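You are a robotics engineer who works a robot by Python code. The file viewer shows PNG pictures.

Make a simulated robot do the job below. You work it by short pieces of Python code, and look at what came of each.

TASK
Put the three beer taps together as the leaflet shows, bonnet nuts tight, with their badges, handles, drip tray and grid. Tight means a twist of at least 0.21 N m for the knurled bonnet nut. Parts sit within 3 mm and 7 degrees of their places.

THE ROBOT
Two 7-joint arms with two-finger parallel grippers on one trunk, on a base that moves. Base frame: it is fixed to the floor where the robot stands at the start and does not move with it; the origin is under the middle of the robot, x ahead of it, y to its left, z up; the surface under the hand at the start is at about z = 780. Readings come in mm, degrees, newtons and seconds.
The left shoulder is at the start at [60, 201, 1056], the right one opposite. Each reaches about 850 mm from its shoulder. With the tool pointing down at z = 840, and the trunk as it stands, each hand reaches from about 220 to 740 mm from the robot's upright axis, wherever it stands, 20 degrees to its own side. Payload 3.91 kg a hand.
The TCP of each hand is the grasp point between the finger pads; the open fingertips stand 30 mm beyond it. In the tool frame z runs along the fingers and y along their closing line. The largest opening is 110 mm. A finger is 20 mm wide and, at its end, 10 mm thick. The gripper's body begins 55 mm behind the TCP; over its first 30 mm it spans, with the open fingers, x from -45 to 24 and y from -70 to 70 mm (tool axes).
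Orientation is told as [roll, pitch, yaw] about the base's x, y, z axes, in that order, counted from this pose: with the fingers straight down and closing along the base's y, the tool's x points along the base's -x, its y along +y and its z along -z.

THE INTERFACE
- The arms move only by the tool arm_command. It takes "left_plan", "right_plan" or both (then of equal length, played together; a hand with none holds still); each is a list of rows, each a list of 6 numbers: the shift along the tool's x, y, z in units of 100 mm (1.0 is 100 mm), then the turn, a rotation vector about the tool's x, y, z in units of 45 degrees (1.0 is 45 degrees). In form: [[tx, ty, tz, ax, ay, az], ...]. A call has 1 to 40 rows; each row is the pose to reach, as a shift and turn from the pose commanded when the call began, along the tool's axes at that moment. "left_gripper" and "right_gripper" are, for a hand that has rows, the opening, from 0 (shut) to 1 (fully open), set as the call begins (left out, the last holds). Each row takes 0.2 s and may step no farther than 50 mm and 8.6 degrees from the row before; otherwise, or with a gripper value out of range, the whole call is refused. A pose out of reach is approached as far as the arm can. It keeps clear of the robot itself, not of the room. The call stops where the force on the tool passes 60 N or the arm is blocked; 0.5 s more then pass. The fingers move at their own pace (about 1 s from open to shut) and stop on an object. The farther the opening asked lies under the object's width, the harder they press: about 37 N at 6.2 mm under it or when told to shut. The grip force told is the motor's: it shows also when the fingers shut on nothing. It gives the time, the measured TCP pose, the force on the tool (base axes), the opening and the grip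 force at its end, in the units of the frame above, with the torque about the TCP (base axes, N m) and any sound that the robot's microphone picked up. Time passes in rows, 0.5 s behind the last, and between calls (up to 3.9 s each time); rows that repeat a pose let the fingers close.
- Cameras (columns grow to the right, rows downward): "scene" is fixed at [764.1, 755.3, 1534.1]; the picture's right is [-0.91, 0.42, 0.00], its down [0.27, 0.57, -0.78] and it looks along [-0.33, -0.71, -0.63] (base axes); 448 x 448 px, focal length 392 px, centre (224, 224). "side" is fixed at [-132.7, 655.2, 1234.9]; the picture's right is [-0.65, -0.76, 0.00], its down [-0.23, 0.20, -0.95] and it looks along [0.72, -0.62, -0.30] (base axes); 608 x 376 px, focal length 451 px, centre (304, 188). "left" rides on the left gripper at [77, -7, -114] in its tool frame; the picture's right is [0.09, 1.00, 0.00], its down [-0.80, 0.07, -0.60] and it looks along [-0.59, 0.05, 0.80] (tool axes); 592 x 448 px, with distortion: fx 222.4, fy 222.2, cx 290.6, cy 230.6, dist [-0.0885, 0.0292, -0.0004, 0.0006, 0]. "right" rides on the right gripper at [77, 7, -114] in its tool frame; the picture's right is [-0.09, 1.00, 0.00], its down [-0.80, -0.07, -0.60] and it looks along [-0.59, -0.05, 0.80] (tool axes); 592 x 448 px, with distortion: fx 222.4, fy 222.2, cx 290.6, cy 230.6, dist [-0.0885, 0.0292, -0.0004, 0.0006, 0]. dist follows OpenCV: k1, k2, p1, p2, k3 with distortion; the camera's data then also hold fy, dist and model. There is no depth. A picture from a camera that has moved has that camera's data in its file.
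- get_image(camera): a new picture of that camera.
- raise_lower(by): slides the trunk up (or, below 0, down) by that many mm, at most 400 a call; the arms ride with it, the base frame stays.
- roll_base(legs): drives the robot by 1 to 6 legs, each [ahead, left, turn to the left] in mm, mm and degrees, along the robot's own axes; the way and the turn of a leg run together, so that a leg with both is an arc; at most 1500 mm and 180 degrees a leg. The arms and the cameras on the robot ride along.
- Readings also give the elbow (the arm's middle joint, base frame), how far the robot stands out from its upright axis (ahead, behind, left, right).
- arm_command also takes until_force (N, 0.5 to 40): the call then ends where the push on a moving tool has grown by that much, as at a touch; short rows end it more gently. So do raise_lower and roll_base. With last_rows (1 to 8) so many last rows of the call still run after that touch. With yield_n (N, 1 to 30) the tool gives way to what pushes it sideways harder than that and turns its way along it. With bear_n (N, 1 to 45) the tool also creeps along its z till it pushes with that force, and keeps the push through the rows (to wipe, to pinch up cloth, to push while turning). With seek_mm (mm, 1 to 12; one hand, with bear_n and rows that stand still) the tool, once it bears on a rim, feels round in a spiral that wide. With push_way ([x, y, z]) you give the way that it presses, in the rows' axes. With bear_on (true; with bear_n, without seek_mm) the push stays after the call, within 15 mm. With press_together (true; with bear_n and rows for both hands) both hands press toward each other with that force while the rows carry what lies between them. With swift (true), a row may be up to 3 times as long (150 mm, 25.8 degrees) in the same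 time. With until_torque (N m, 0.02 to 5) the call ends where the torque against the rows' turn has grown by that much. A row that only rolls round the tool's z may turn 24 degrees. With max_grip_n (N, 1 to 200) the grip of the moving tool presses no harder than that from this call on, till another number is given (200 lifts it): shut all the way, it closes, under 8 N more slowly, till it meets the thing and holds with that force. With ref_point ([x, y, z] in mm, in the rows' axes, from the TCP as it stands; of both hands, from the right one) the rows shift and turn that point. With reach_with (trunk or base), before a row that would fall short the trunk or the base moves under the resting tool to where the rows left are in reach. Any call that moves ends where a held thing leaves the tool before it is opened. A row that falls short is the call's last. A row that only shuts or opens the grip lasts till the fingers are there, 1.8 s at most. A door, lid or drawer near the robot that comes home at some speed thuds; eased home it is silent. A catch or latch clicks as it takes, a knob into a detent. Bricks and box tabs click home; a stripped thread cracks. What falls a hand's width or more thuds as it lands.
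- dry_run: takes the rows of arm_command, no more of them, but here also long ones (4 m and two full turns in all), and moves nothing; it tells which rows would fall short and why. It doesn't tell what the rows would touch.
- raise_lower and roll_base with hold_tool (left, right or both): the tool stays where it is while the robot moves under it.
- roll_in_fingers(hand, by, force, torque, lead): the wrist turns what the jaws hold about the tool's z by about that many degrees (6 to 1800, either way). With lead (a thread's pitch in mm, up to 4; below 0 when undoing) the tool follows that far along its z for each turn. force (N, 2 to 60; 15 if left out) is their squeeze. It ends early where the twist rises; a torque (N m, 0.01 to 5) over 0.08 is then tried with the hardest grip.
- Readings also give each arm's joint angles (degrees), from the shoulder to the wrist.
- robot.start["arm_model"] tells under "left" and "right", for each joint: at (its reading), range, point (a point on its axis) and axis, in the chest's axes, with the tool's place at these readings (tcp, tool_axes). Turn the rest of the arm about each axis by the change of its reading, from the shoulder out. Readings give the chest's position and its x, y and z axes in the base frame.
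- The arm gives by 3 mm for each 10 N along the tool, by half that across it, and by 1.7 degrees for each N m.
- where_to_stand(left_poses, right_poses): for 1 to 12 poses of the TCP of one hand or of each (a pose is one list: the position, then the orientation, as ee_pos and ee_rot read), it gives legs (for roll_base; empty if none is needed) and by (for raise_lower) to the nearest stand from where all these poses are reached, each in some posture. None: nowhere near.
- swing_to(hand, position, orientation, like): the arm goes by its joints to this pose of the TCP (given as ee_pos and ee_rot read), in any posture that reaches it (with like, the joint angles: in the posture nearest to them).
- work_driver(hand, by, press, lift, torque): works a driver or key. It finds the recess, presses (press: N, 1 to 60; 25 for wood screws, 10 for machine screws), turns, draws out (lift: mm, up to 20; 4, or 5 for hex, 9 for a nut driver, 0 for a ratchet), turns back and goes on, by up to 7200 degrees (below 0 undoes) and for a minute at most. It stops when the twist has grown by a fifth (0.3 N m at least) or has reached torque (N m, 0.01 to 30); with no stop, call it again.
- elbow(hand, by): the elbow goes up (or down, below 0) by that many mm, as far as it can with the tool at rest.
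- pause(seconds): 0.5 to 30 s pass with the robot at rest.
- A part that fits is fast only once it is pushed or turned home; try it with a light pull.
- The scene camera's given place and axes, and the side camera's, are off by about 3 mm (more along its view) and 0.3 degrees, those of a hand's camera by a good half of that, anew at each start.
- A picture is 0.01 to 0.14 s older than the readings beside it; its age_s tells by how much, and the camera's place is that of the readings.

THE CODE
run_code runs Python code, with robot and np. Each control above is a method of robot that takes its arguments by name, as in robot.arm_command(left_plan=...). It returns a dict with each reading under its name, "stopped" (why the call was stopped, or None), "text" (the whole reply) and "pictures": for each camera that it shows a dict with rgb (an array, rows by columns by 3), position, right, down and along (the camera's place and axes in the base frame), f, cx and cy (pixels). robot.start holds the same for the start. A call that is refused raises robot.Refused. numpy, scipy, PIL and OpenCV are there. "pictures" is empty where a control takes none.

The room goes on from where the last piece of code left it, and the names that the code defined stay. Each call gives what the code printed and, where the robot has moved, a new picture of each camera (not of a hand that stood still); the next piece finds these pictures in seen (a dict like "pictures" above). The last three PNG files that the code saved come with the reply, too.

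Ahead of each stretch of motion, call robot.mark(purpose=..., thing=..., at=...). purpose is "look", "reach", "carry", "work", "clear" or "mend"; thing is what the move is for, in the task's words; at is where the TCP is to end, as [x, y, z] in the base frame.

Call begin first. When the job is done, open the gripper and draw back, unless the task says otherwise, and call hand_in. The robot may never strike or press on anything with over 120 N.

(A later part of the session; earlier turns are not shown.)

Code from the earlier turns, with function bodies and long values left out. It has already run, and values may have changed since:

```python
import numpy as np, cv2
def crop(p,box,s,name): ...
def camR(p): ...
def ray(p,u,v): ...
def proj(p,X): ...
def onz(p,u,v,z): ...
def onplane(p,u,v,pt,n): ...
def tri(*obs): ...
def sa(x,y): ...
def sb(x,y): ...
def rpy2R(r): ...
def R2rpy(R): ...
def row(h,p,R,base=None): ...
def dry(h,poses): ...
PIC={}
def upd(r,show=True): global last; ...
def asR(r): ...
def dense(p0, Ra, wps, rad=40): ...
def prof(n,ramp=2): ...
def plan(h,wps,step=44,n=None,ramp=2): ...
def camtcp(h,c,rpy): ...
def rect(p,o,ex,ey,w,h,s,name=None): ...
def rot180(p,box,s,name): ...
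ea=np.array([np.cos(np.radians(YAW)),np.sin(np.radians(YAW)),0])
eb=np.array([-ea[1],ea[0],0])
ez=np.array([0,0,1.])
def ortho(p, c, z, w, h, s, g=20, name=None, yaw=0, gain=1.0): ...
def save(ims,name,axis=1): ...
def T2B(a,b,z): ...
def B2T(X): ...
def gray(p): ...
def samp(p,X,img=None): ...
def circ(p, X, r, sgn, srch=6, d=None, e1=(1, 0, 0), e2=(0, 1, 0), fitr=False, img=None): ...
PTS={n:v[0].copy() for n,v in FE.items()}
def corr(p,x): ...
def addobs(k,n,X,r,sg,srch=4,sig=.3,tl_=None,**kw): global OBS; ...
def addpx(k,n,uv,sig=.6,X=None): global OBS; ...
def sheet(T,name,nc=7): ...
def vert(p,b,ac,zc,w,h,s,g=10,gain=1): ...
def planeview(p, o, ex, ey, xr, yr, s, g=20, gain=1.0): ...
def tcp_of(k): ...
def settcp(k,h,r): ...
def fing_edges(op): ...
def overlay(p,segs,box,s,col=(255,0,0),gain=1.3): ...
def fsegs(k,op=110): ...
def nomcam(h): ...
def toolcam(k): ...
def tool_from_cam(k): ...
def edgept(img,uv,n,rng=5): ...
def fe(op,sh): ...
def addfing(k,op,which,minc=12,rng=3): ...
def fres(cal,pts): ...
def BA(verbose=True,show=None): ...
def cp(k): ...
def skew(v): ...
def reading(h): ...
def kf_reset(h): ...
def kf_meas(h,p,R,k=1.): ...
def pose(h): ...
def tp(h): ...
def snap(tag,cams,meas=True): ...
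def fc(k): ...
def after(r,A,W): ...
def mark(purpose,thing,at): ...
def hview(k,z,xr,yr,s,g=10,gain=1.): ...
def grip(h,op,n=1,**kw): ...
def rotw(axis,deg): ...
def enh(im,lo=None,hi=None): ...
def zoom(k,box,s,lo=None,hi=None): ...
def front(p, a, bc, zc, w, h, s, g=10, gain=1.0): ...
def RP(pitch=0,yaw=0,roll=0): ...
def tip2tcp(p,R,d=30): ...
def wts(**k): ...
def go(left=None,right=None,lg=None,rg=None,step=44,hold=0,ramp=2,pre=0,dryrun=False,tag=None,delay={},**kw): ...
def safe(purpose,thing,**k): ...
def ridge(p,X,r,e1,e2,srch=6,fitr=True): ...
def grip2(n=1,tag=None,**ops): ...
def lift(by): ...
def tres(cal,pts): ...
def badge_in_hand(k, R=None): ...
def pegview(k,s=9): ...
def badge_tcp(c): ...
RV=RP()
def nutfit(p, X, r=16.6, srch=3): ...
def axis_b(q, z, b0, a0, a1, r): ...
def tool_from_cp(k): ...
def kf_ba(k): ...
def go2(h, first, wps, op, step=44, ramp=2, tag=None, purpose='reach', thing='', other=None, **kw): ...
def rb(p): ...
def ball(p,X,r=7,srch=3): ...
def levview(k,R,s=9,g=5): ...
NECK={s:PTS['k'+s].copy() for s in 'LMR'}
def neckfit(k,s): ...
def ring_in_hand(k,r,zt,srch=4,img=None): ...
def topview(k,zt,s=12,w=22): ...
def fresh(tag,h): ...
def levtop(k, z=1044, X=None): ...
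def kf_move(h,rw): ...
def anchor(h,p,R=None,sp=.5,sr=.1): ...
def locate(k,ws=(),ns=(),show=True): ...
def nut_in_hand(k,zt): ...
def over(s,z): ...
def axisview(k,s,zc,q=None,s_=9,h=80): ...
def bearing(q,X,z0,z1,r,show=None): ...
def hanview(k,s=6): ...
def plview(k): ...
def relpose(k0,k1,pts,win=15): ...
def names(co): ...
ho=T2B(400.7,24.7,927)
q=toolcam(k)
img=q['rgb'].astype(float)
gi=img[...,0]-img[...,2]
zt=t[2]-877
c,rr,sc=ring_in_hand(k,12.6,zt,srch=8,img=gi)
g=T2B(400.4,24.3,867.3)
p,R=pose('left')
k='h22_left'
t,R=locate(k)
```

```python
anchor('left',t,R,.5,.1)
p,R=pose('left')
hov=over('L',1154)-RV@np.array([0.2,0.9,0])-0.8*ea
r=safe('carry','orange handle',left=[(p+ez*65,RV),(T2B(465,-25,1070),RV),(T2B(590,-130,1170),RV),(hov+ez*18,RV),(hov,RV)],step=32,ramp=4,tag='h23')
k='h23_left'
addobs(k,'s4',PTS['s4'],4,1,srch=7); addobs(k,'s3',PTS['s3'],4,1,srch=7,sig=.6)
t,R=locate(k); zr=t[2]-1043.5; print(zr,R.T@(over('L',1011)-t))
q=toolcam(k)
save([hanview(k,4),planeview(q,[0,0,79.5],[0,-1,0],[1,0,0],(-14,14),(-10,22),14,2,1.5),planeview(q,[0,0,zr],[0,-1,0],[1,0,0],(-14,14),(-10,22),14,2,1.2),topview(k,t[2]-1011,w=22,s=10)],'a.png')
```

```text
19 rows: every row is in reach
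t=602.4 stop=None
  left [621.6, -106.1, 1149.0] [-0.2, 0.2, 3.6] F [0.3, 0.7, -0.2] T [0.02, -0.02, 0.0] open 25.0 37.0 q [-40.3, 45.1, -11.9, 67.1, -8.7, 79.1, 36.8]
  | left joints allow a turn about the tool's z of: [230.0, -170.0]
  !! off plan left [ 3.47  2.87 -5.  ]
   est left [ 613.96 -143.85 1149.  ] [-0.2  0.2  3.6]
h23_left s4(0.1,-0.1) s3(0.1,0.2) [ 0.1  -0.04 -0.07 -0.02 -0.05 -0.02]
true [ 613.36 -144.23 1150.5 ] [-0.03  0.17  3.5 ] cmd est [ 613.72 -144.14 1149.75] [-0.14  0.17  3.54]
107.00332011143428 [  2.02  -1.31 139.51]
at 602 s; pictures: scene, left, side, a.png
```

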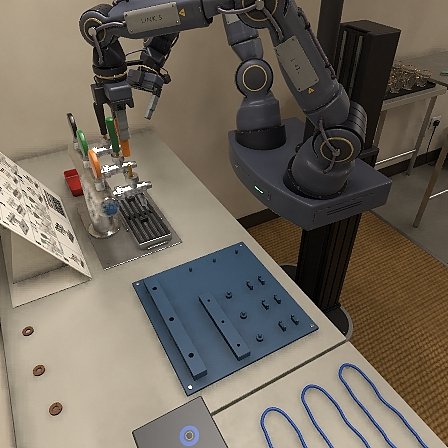

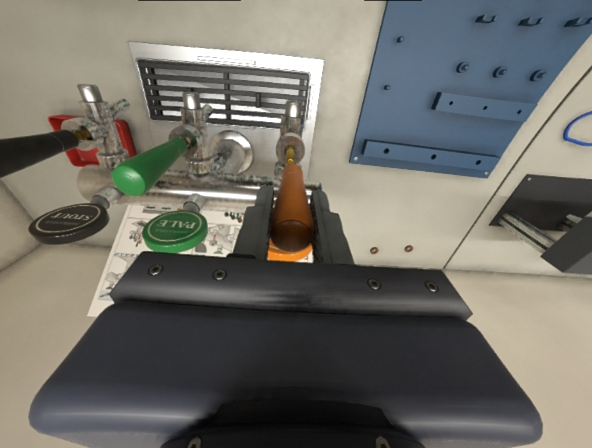

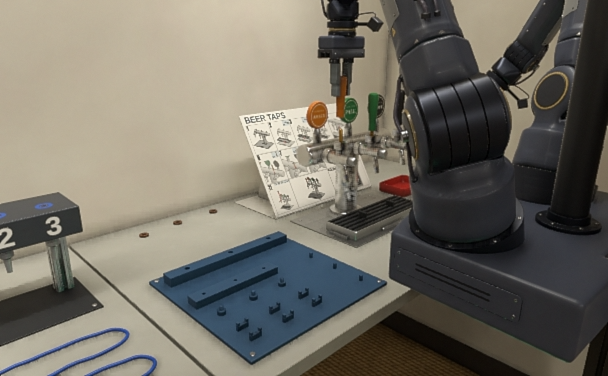

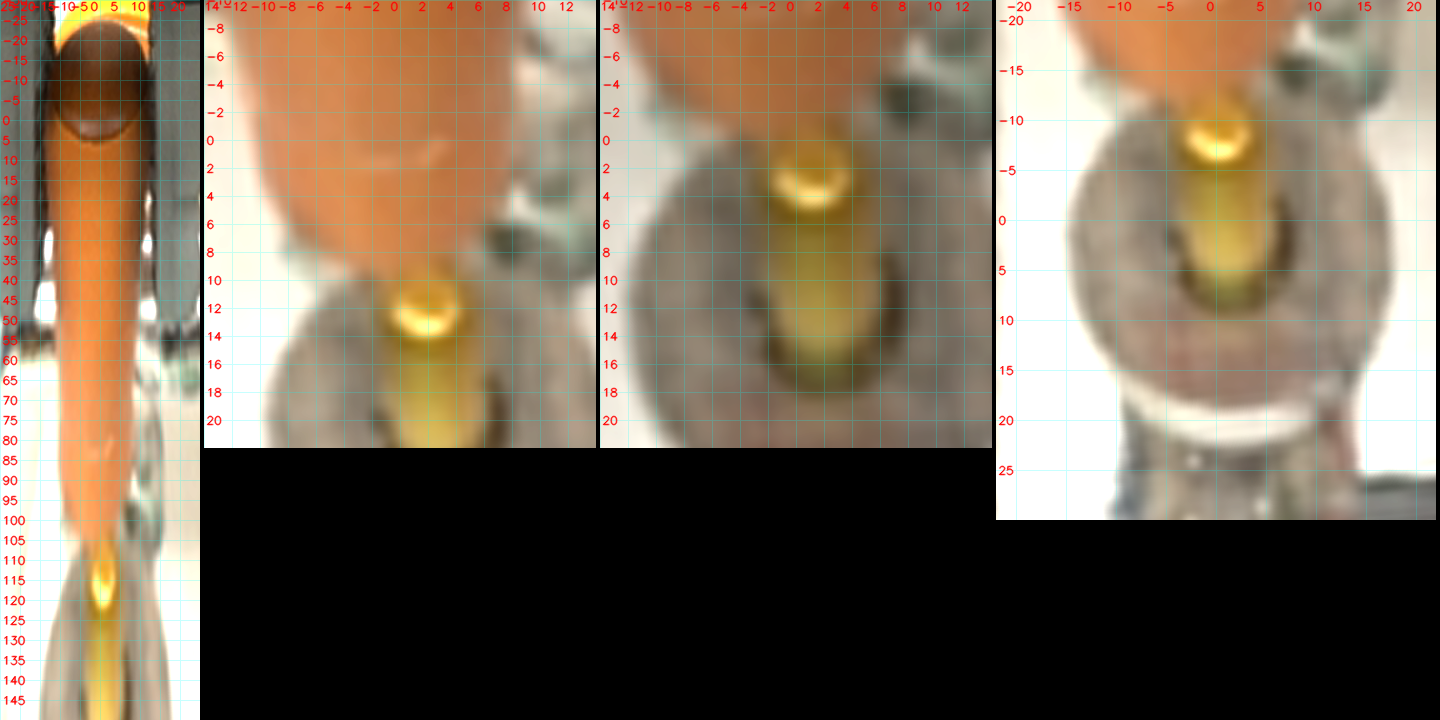

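```python
anchor('left',t,R,.5,.1); PIC['h23_left']['tcp']=pose('left')
p,R=pose('left')
rod=p+R@np.array([1.9,-1.1,zr]); print(B2T(rod))
g=rod-RV@np.array([0.2,0.9,0])+0.4*ea; g[2]=1130
mark('carry','orange handle',g)
r=go(left=[(g,RV)],step=9,ramp=2,tag='h24')
k='h24_left'
addobs(k,'s4',PTS['s4'],4,1,srch=7); addobs(k,'s3',PTS['s3'],4,1,srch=7,sig=.6)
t,R=locate(k); zr=t[2]-1043.5; print('rod top in tool',R.T@(rod-t))
q=toolcam(k)
save([planeview(q,[0,0,79.5],[0,-1,0],[1,0,0],(-14,14),(-10,22),14,2,1.5),planeview(q,[0,0,zr],[0,-1,0],[1,0,0],(-14,14),(-10,22),14,2,1.2),topview(k,t[2]-1011,w=22,s=10)],'a.png')
```

```text
[ 611.14 -145.38 1043.51]
t=603.5 stop=None
  left [618.7, -107.7, 1131.0] [-0.1, 0.2, 3.6] F [-0.2, 0.4, -1.1] T [-0.03, 0.02, 0.02] open 25.0 36.9 q [-40.3, 45.7, -11.9, 69.7, -8.7, 75.9, 37.4]
  | left joints allow a turn about the tool's z of: [230.0, -170.0]
   innov [-0.83  0.96  1.   -0.11  0.19  0.1 ]
   est left [ 611.63 -146.15 1130.13] [-0.02  0.04  3.52]
h24_left s4(0.1,0.0) s3(0.4,0.1) [ 0.18  0.08 -0.1   0.02 -0.1  -0.03]
true [ 610.99 -146.64 1130.36] [0.01 0.2  3.56] cmd est [ 611.55 -146.26 1130.14] [-0.03  0.07  3.52]
rod top in tool [-0.46  1.25 86.86]
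at 603 s; pictures: scene, left, side, a.png
```

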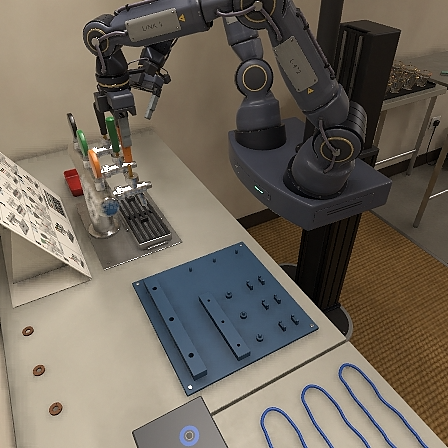

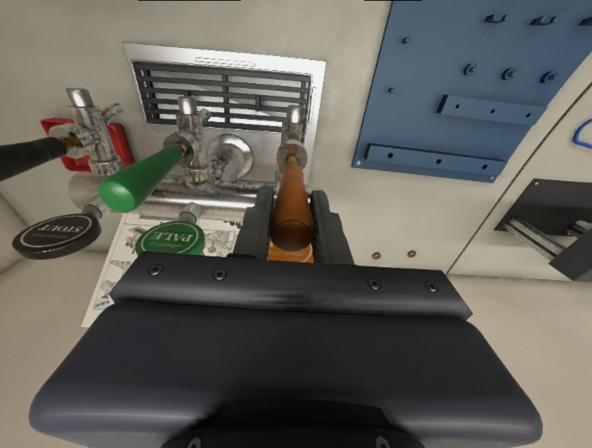

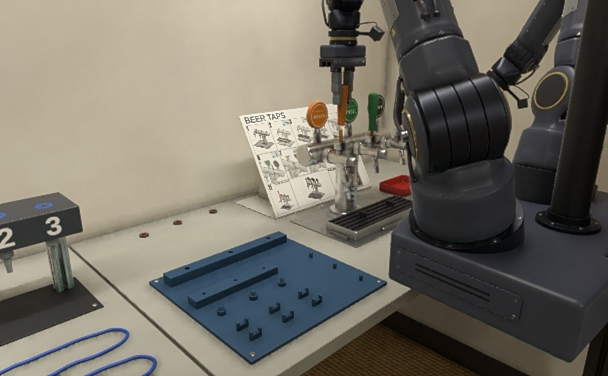

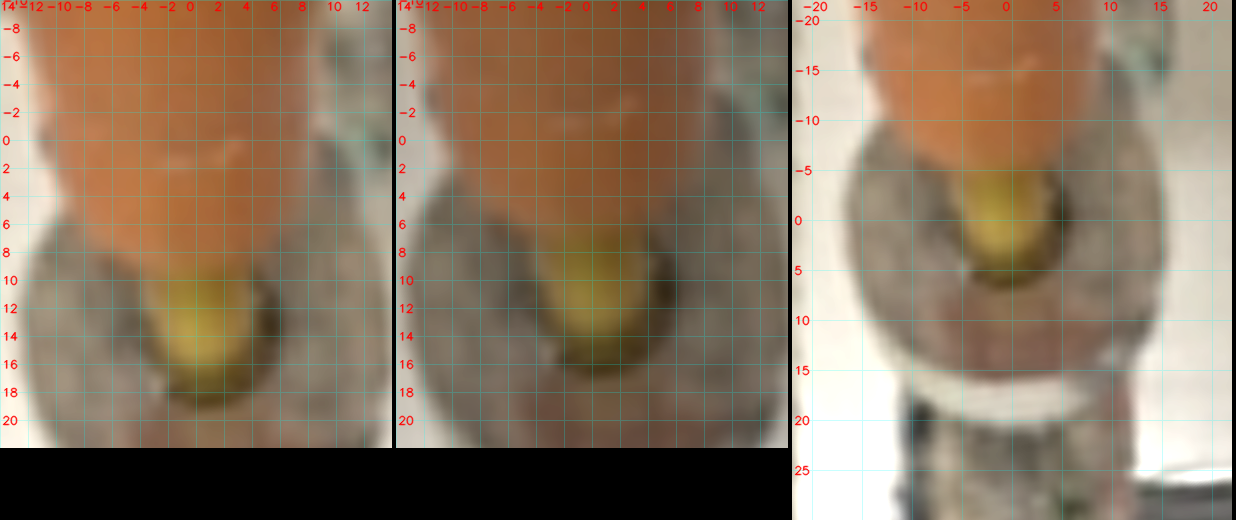

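```python
anchor('left',t,R,.5,.1)
p,R=pose('left')
g=p+0.3*ea
g1=g-ez*5; g3=g-ez*38
mark('carry','orange handle',g3)
r=go(left=[(g1,RV),(g3,RV)],step=4,ramp=2,until_force=9,tag='h25')
snap('h25',['side','scene'])
k='h25_left'
save([hanview('h23_left',4),hanview(k,4),hanview('h17_left',4),zoom('h25_side',(300,60,400,170),6)],'a.png')
```

```text
t=606.2 stop=stopped in row 11 (left hand): the force on the tool changed by as much as was asked; the commanded pose now lies on the row's line, as far along as the tool got
  left [618.8, -109.7, 1103.1] [0.0, -0.4, 3.6] F [-0.5, -0.4, 2.1] T [-0.09, -0.03, 0.01] open 25.0 37.0 q [-39.8, 46.8, -12.0, 73.1, -9.1, 70.8, 37.7]
  | left joints allow a turn about the tool's z of: [230.0, -170.0] | heard: snap | stopped in row 11 (left hand): the force on the tool changed by as much as was asked; the commanded pose now lies on the row's line, as far along as the tool got
   est left [ 610.95 -147.27 1103.1 ] [ 0.  -0.4  3.6]
at 606 s; pictures: scene, left, side, a.png
```

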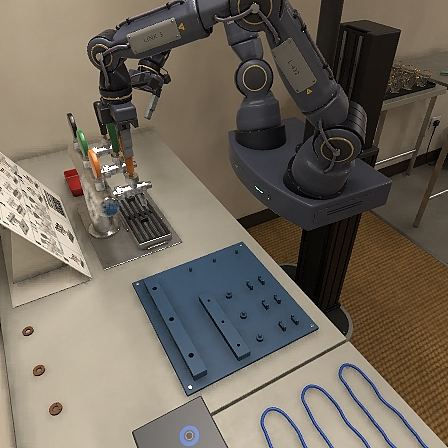

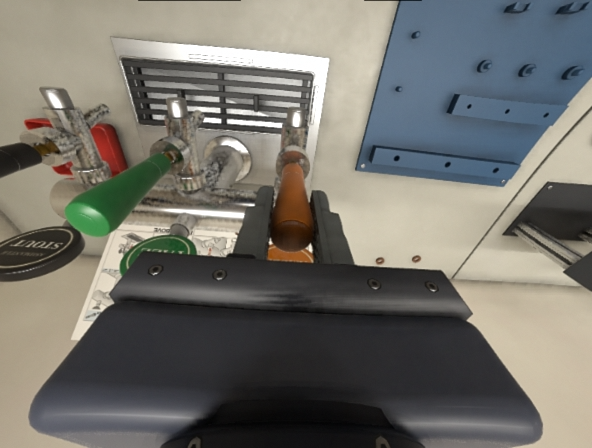

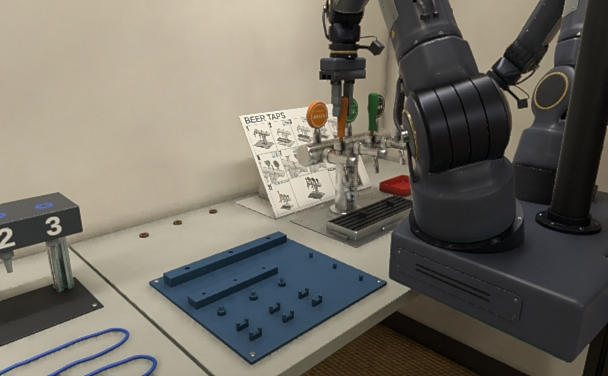

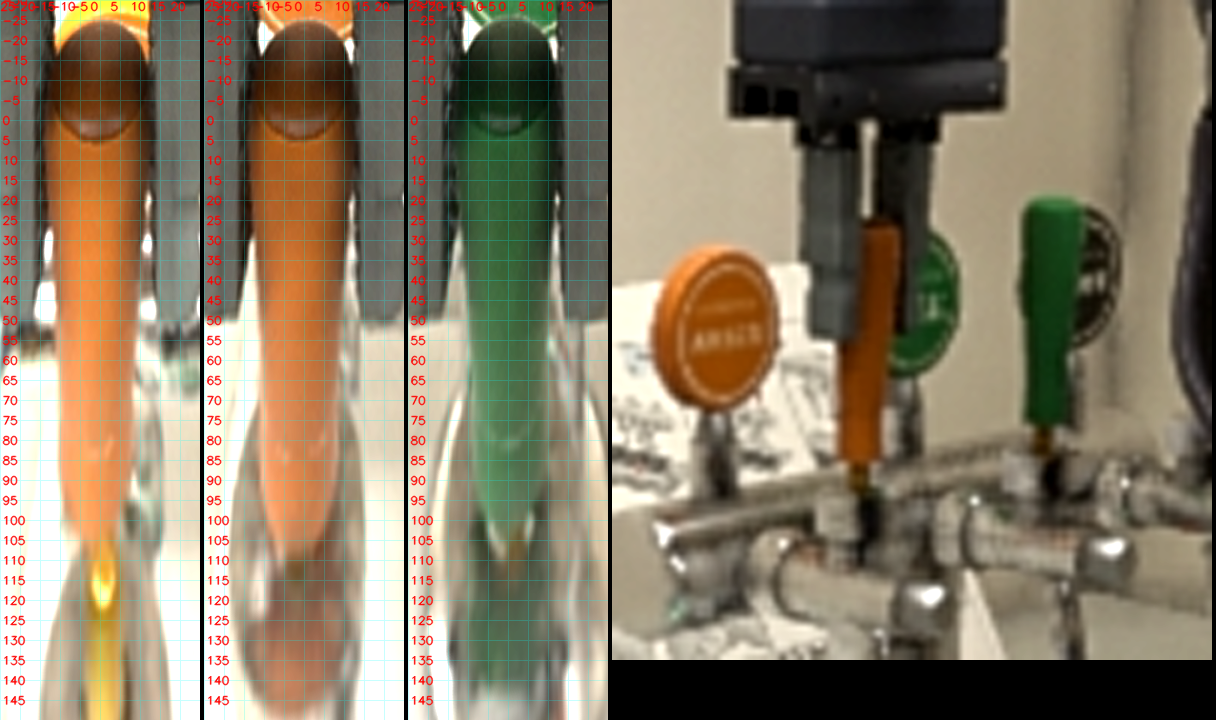

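```python
p,R=pose('left')
end=T2B(460,-50,1075)
r=go2('left',[(p,R),(p,R),(p-ea*3+ez*.5,R)],[(p-ea*48+ez*8,RV),(T2B(510,-110,1105),RP(-14,-8)),(end,RP(-38,-24))],110,step=36,ramp=3,tag='z1',purpose='clear',thing='orange handle')
snap('z1',['right','side','scene'])
save([zoom('z1_left',(100,40,480,280),3)],'a.png')
save([zoom('z1_right',(120,40,500,280),3)],'b.png')
save([zoom('z1_side',(290,80,420,250),5),zoom('z1_scene',(50,90,200,275),5)],'c.png')
```

```text
15 rows every row is in reach
t=611.1 stop=None
  left [462.3, -21.7, 1074.6] [-0.1, -37.8, -20.5] F [-0.3, -0.2, -0.3] T [-0.01, 0.0, -0.01] open 109.4 0.0 q [-73.6, 12.8, -37.3, 141.3, -81.8, 16.6, 89.2]
  | left joints allow a turn about the tool's z of: [260.0, -230.0]
   innov [ 0.11  0.12 -0.4  -0.    0.21 -0.06]
   est left [ 460.04  -49.92 1074.97] [ -0.04 -37.94 -20.5 ]
at 611 s; pictures: scene, left, side, a.png, b.png, c.png
```

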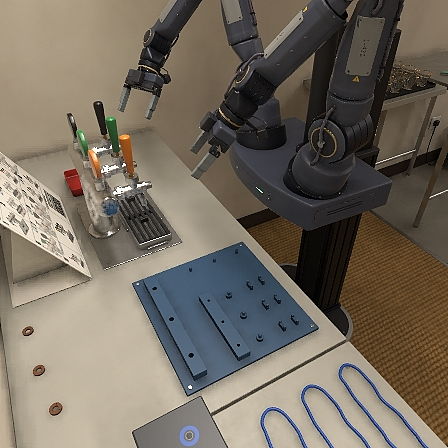

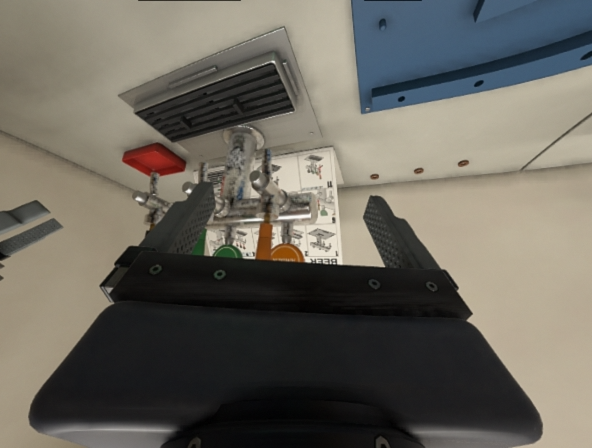

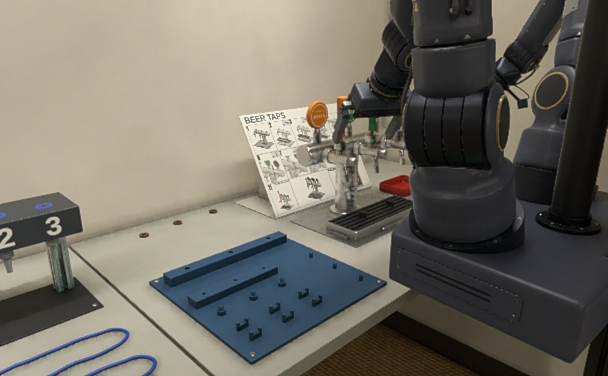

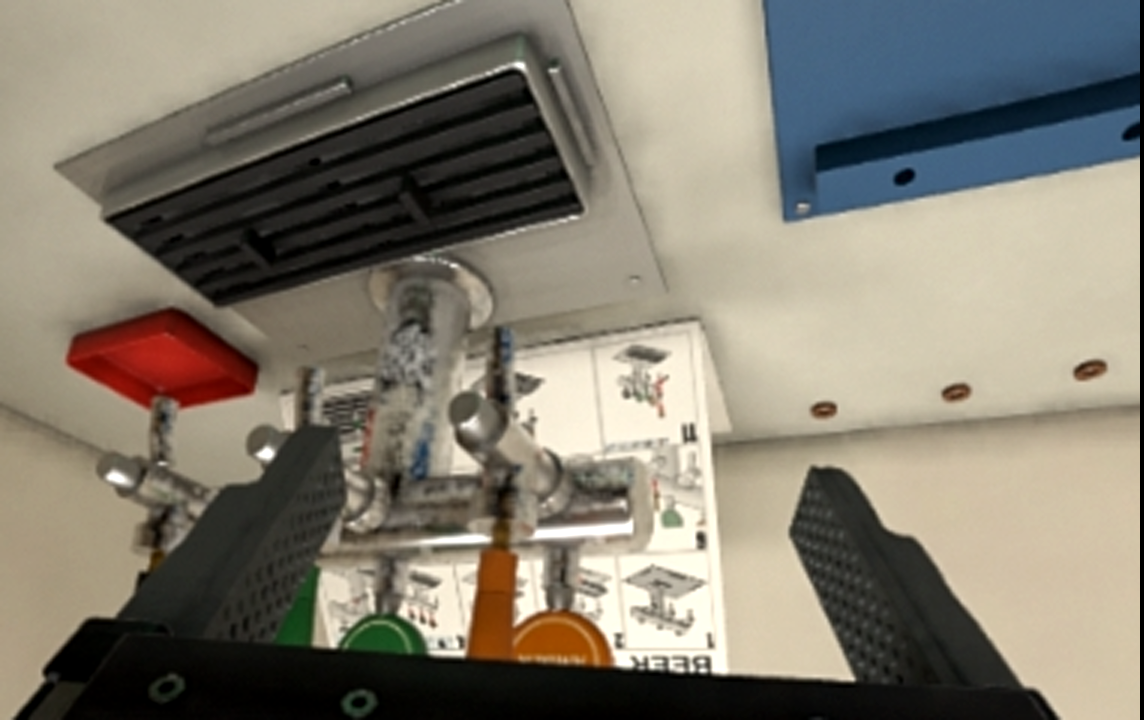

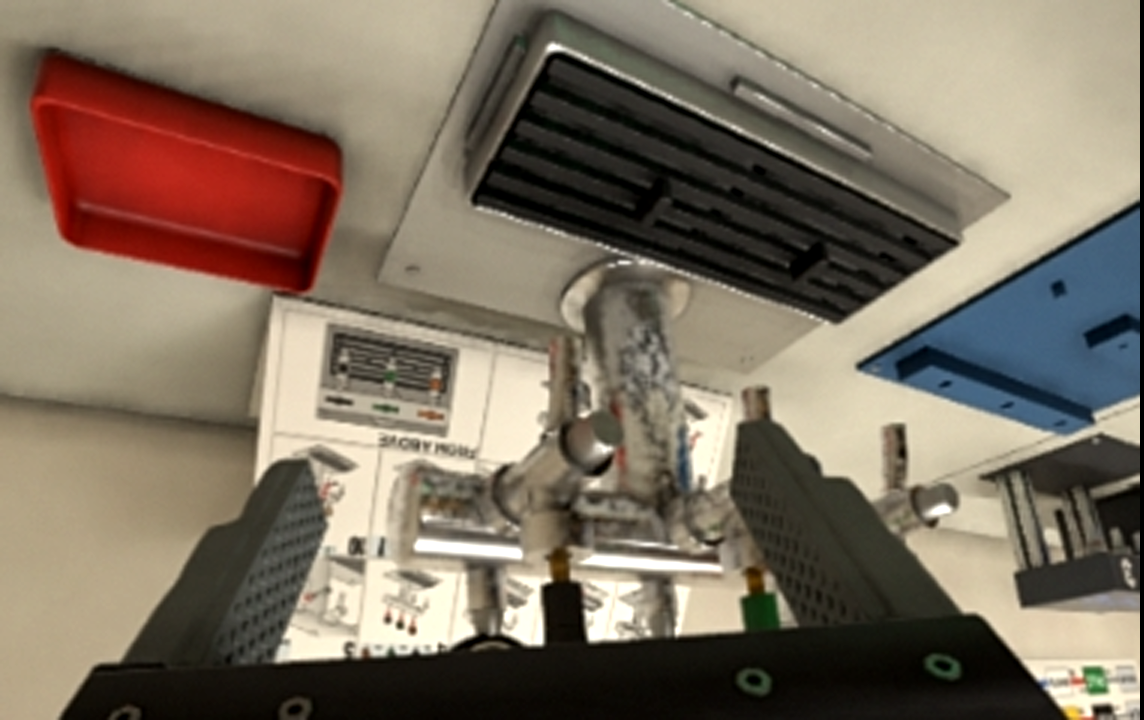

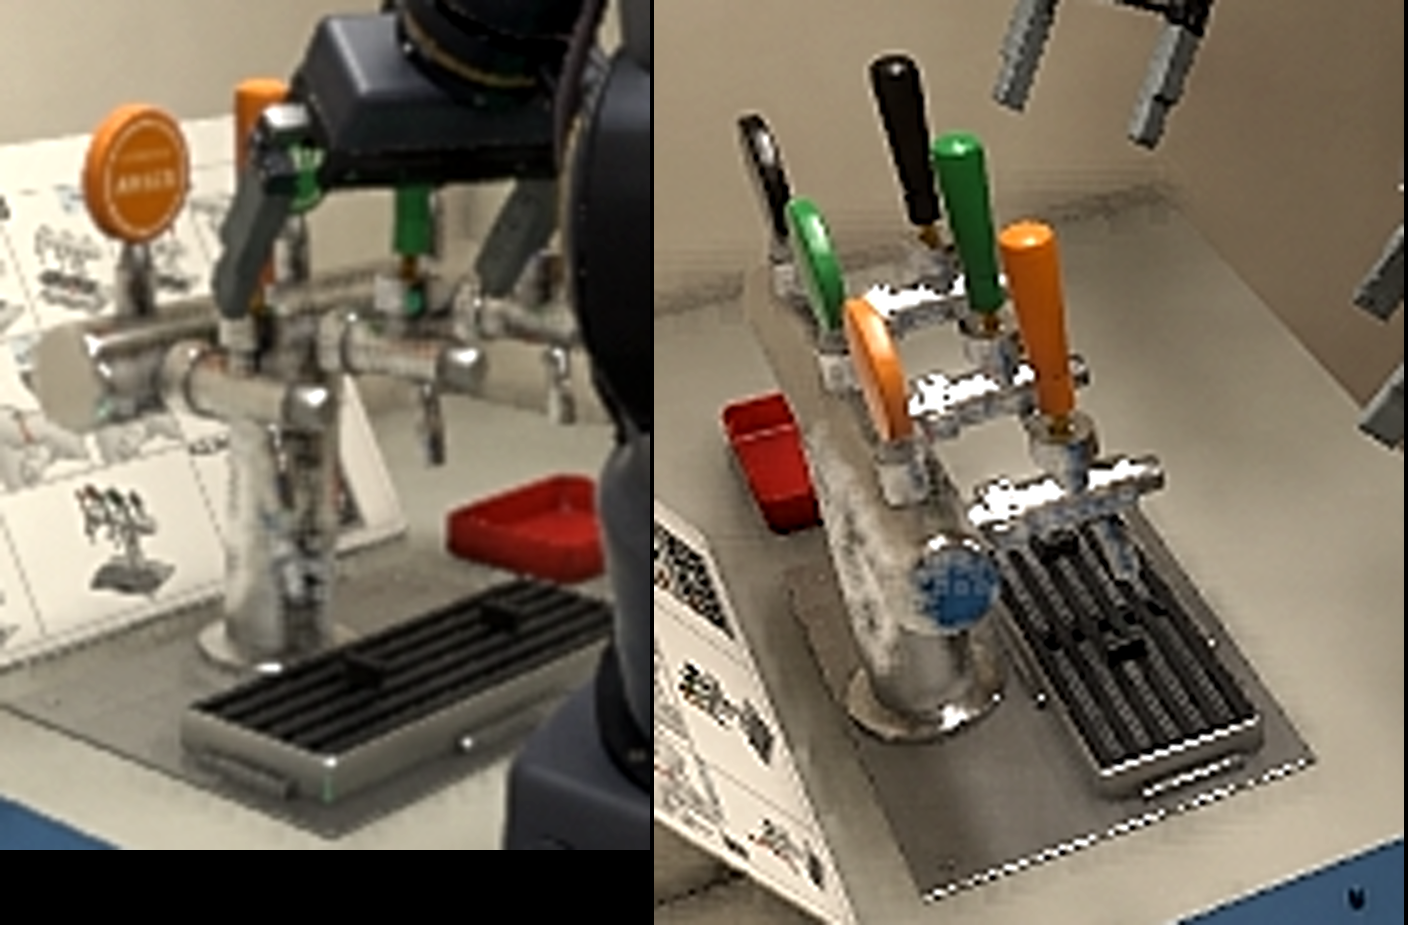

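```python
ims=[axisview('z1_scene',s,1040,q=cp('z1_scene'),s_=4,h=180) for s in 'LMR']
ims+=[axisview('z1_left','L',1040,s_=4,h=180),axisview('z1_right','M',1040,s_=4,h=180),axisview('z1_right','R',1040,s_=4,h=180)]
save(ims,'a.png')
s0=robot.start['pictures']
save([s0['scene']['rgb'],PIC['z1_scene']['rgb']],'b.png')
# plunger heads seen from above in earlier hand pictures
ims=[]
for k_,s in(('n33_left','L'),('n23_left','M'),('n8_right','R'),('h25_left','L'),('h25_left','M'),('h25_left','R')):
    ims.append(planeview(fc(k_),NECK[s]*[1,1,0]+ez*971.5,-eb,-ea,(-20,20),(0,60),6,5,1.2))
save(ims,'c.png')
```

```text
at 611 s; pictures: a.png, b.png, c.png
```

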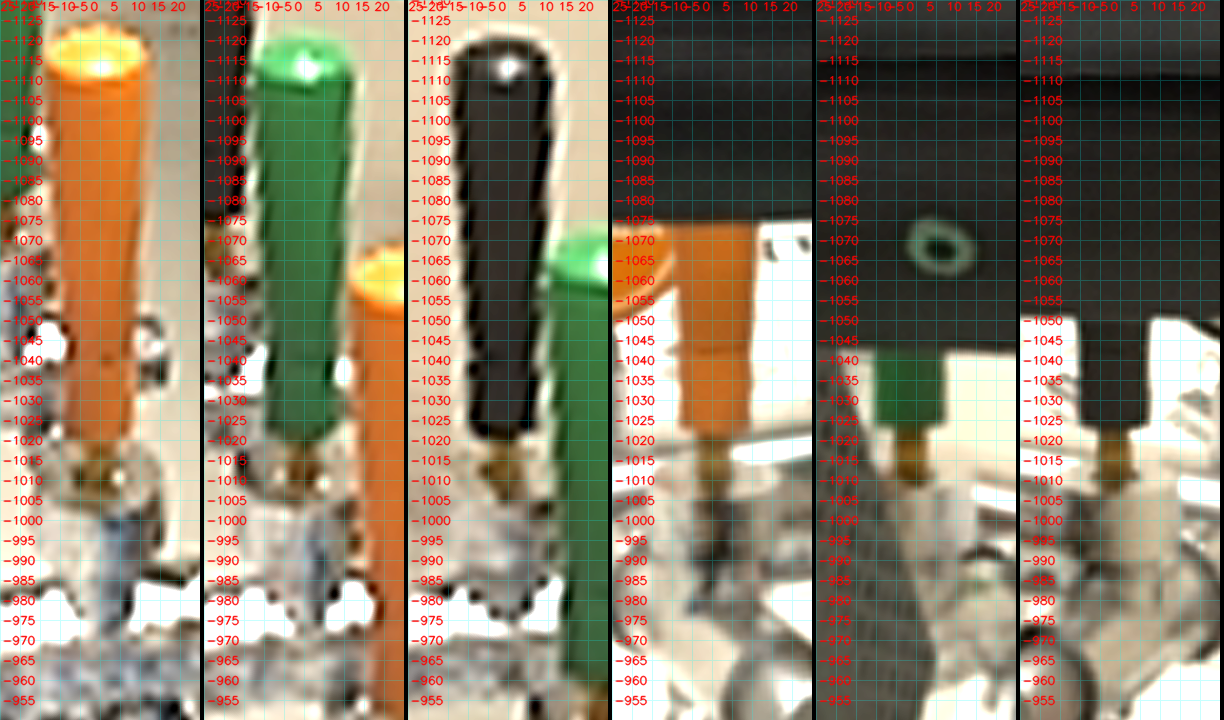

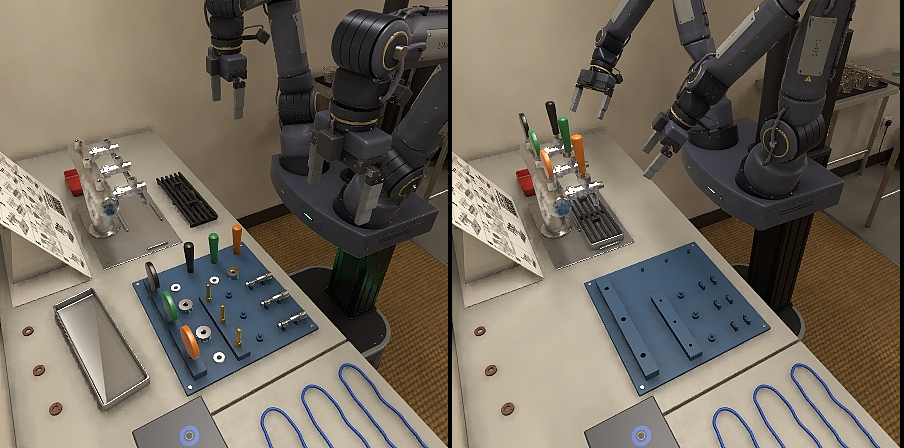

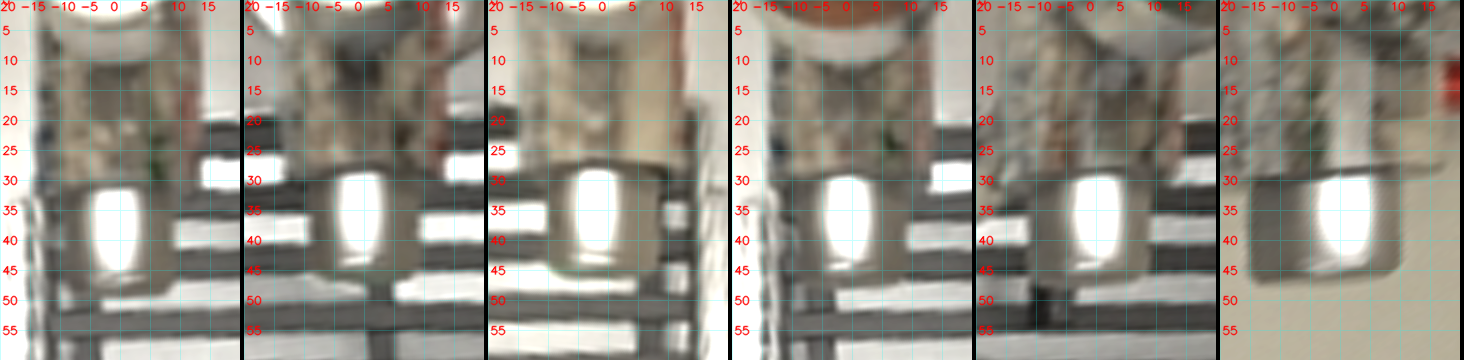

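Request:
hand_in()

```text
Handed in.
```

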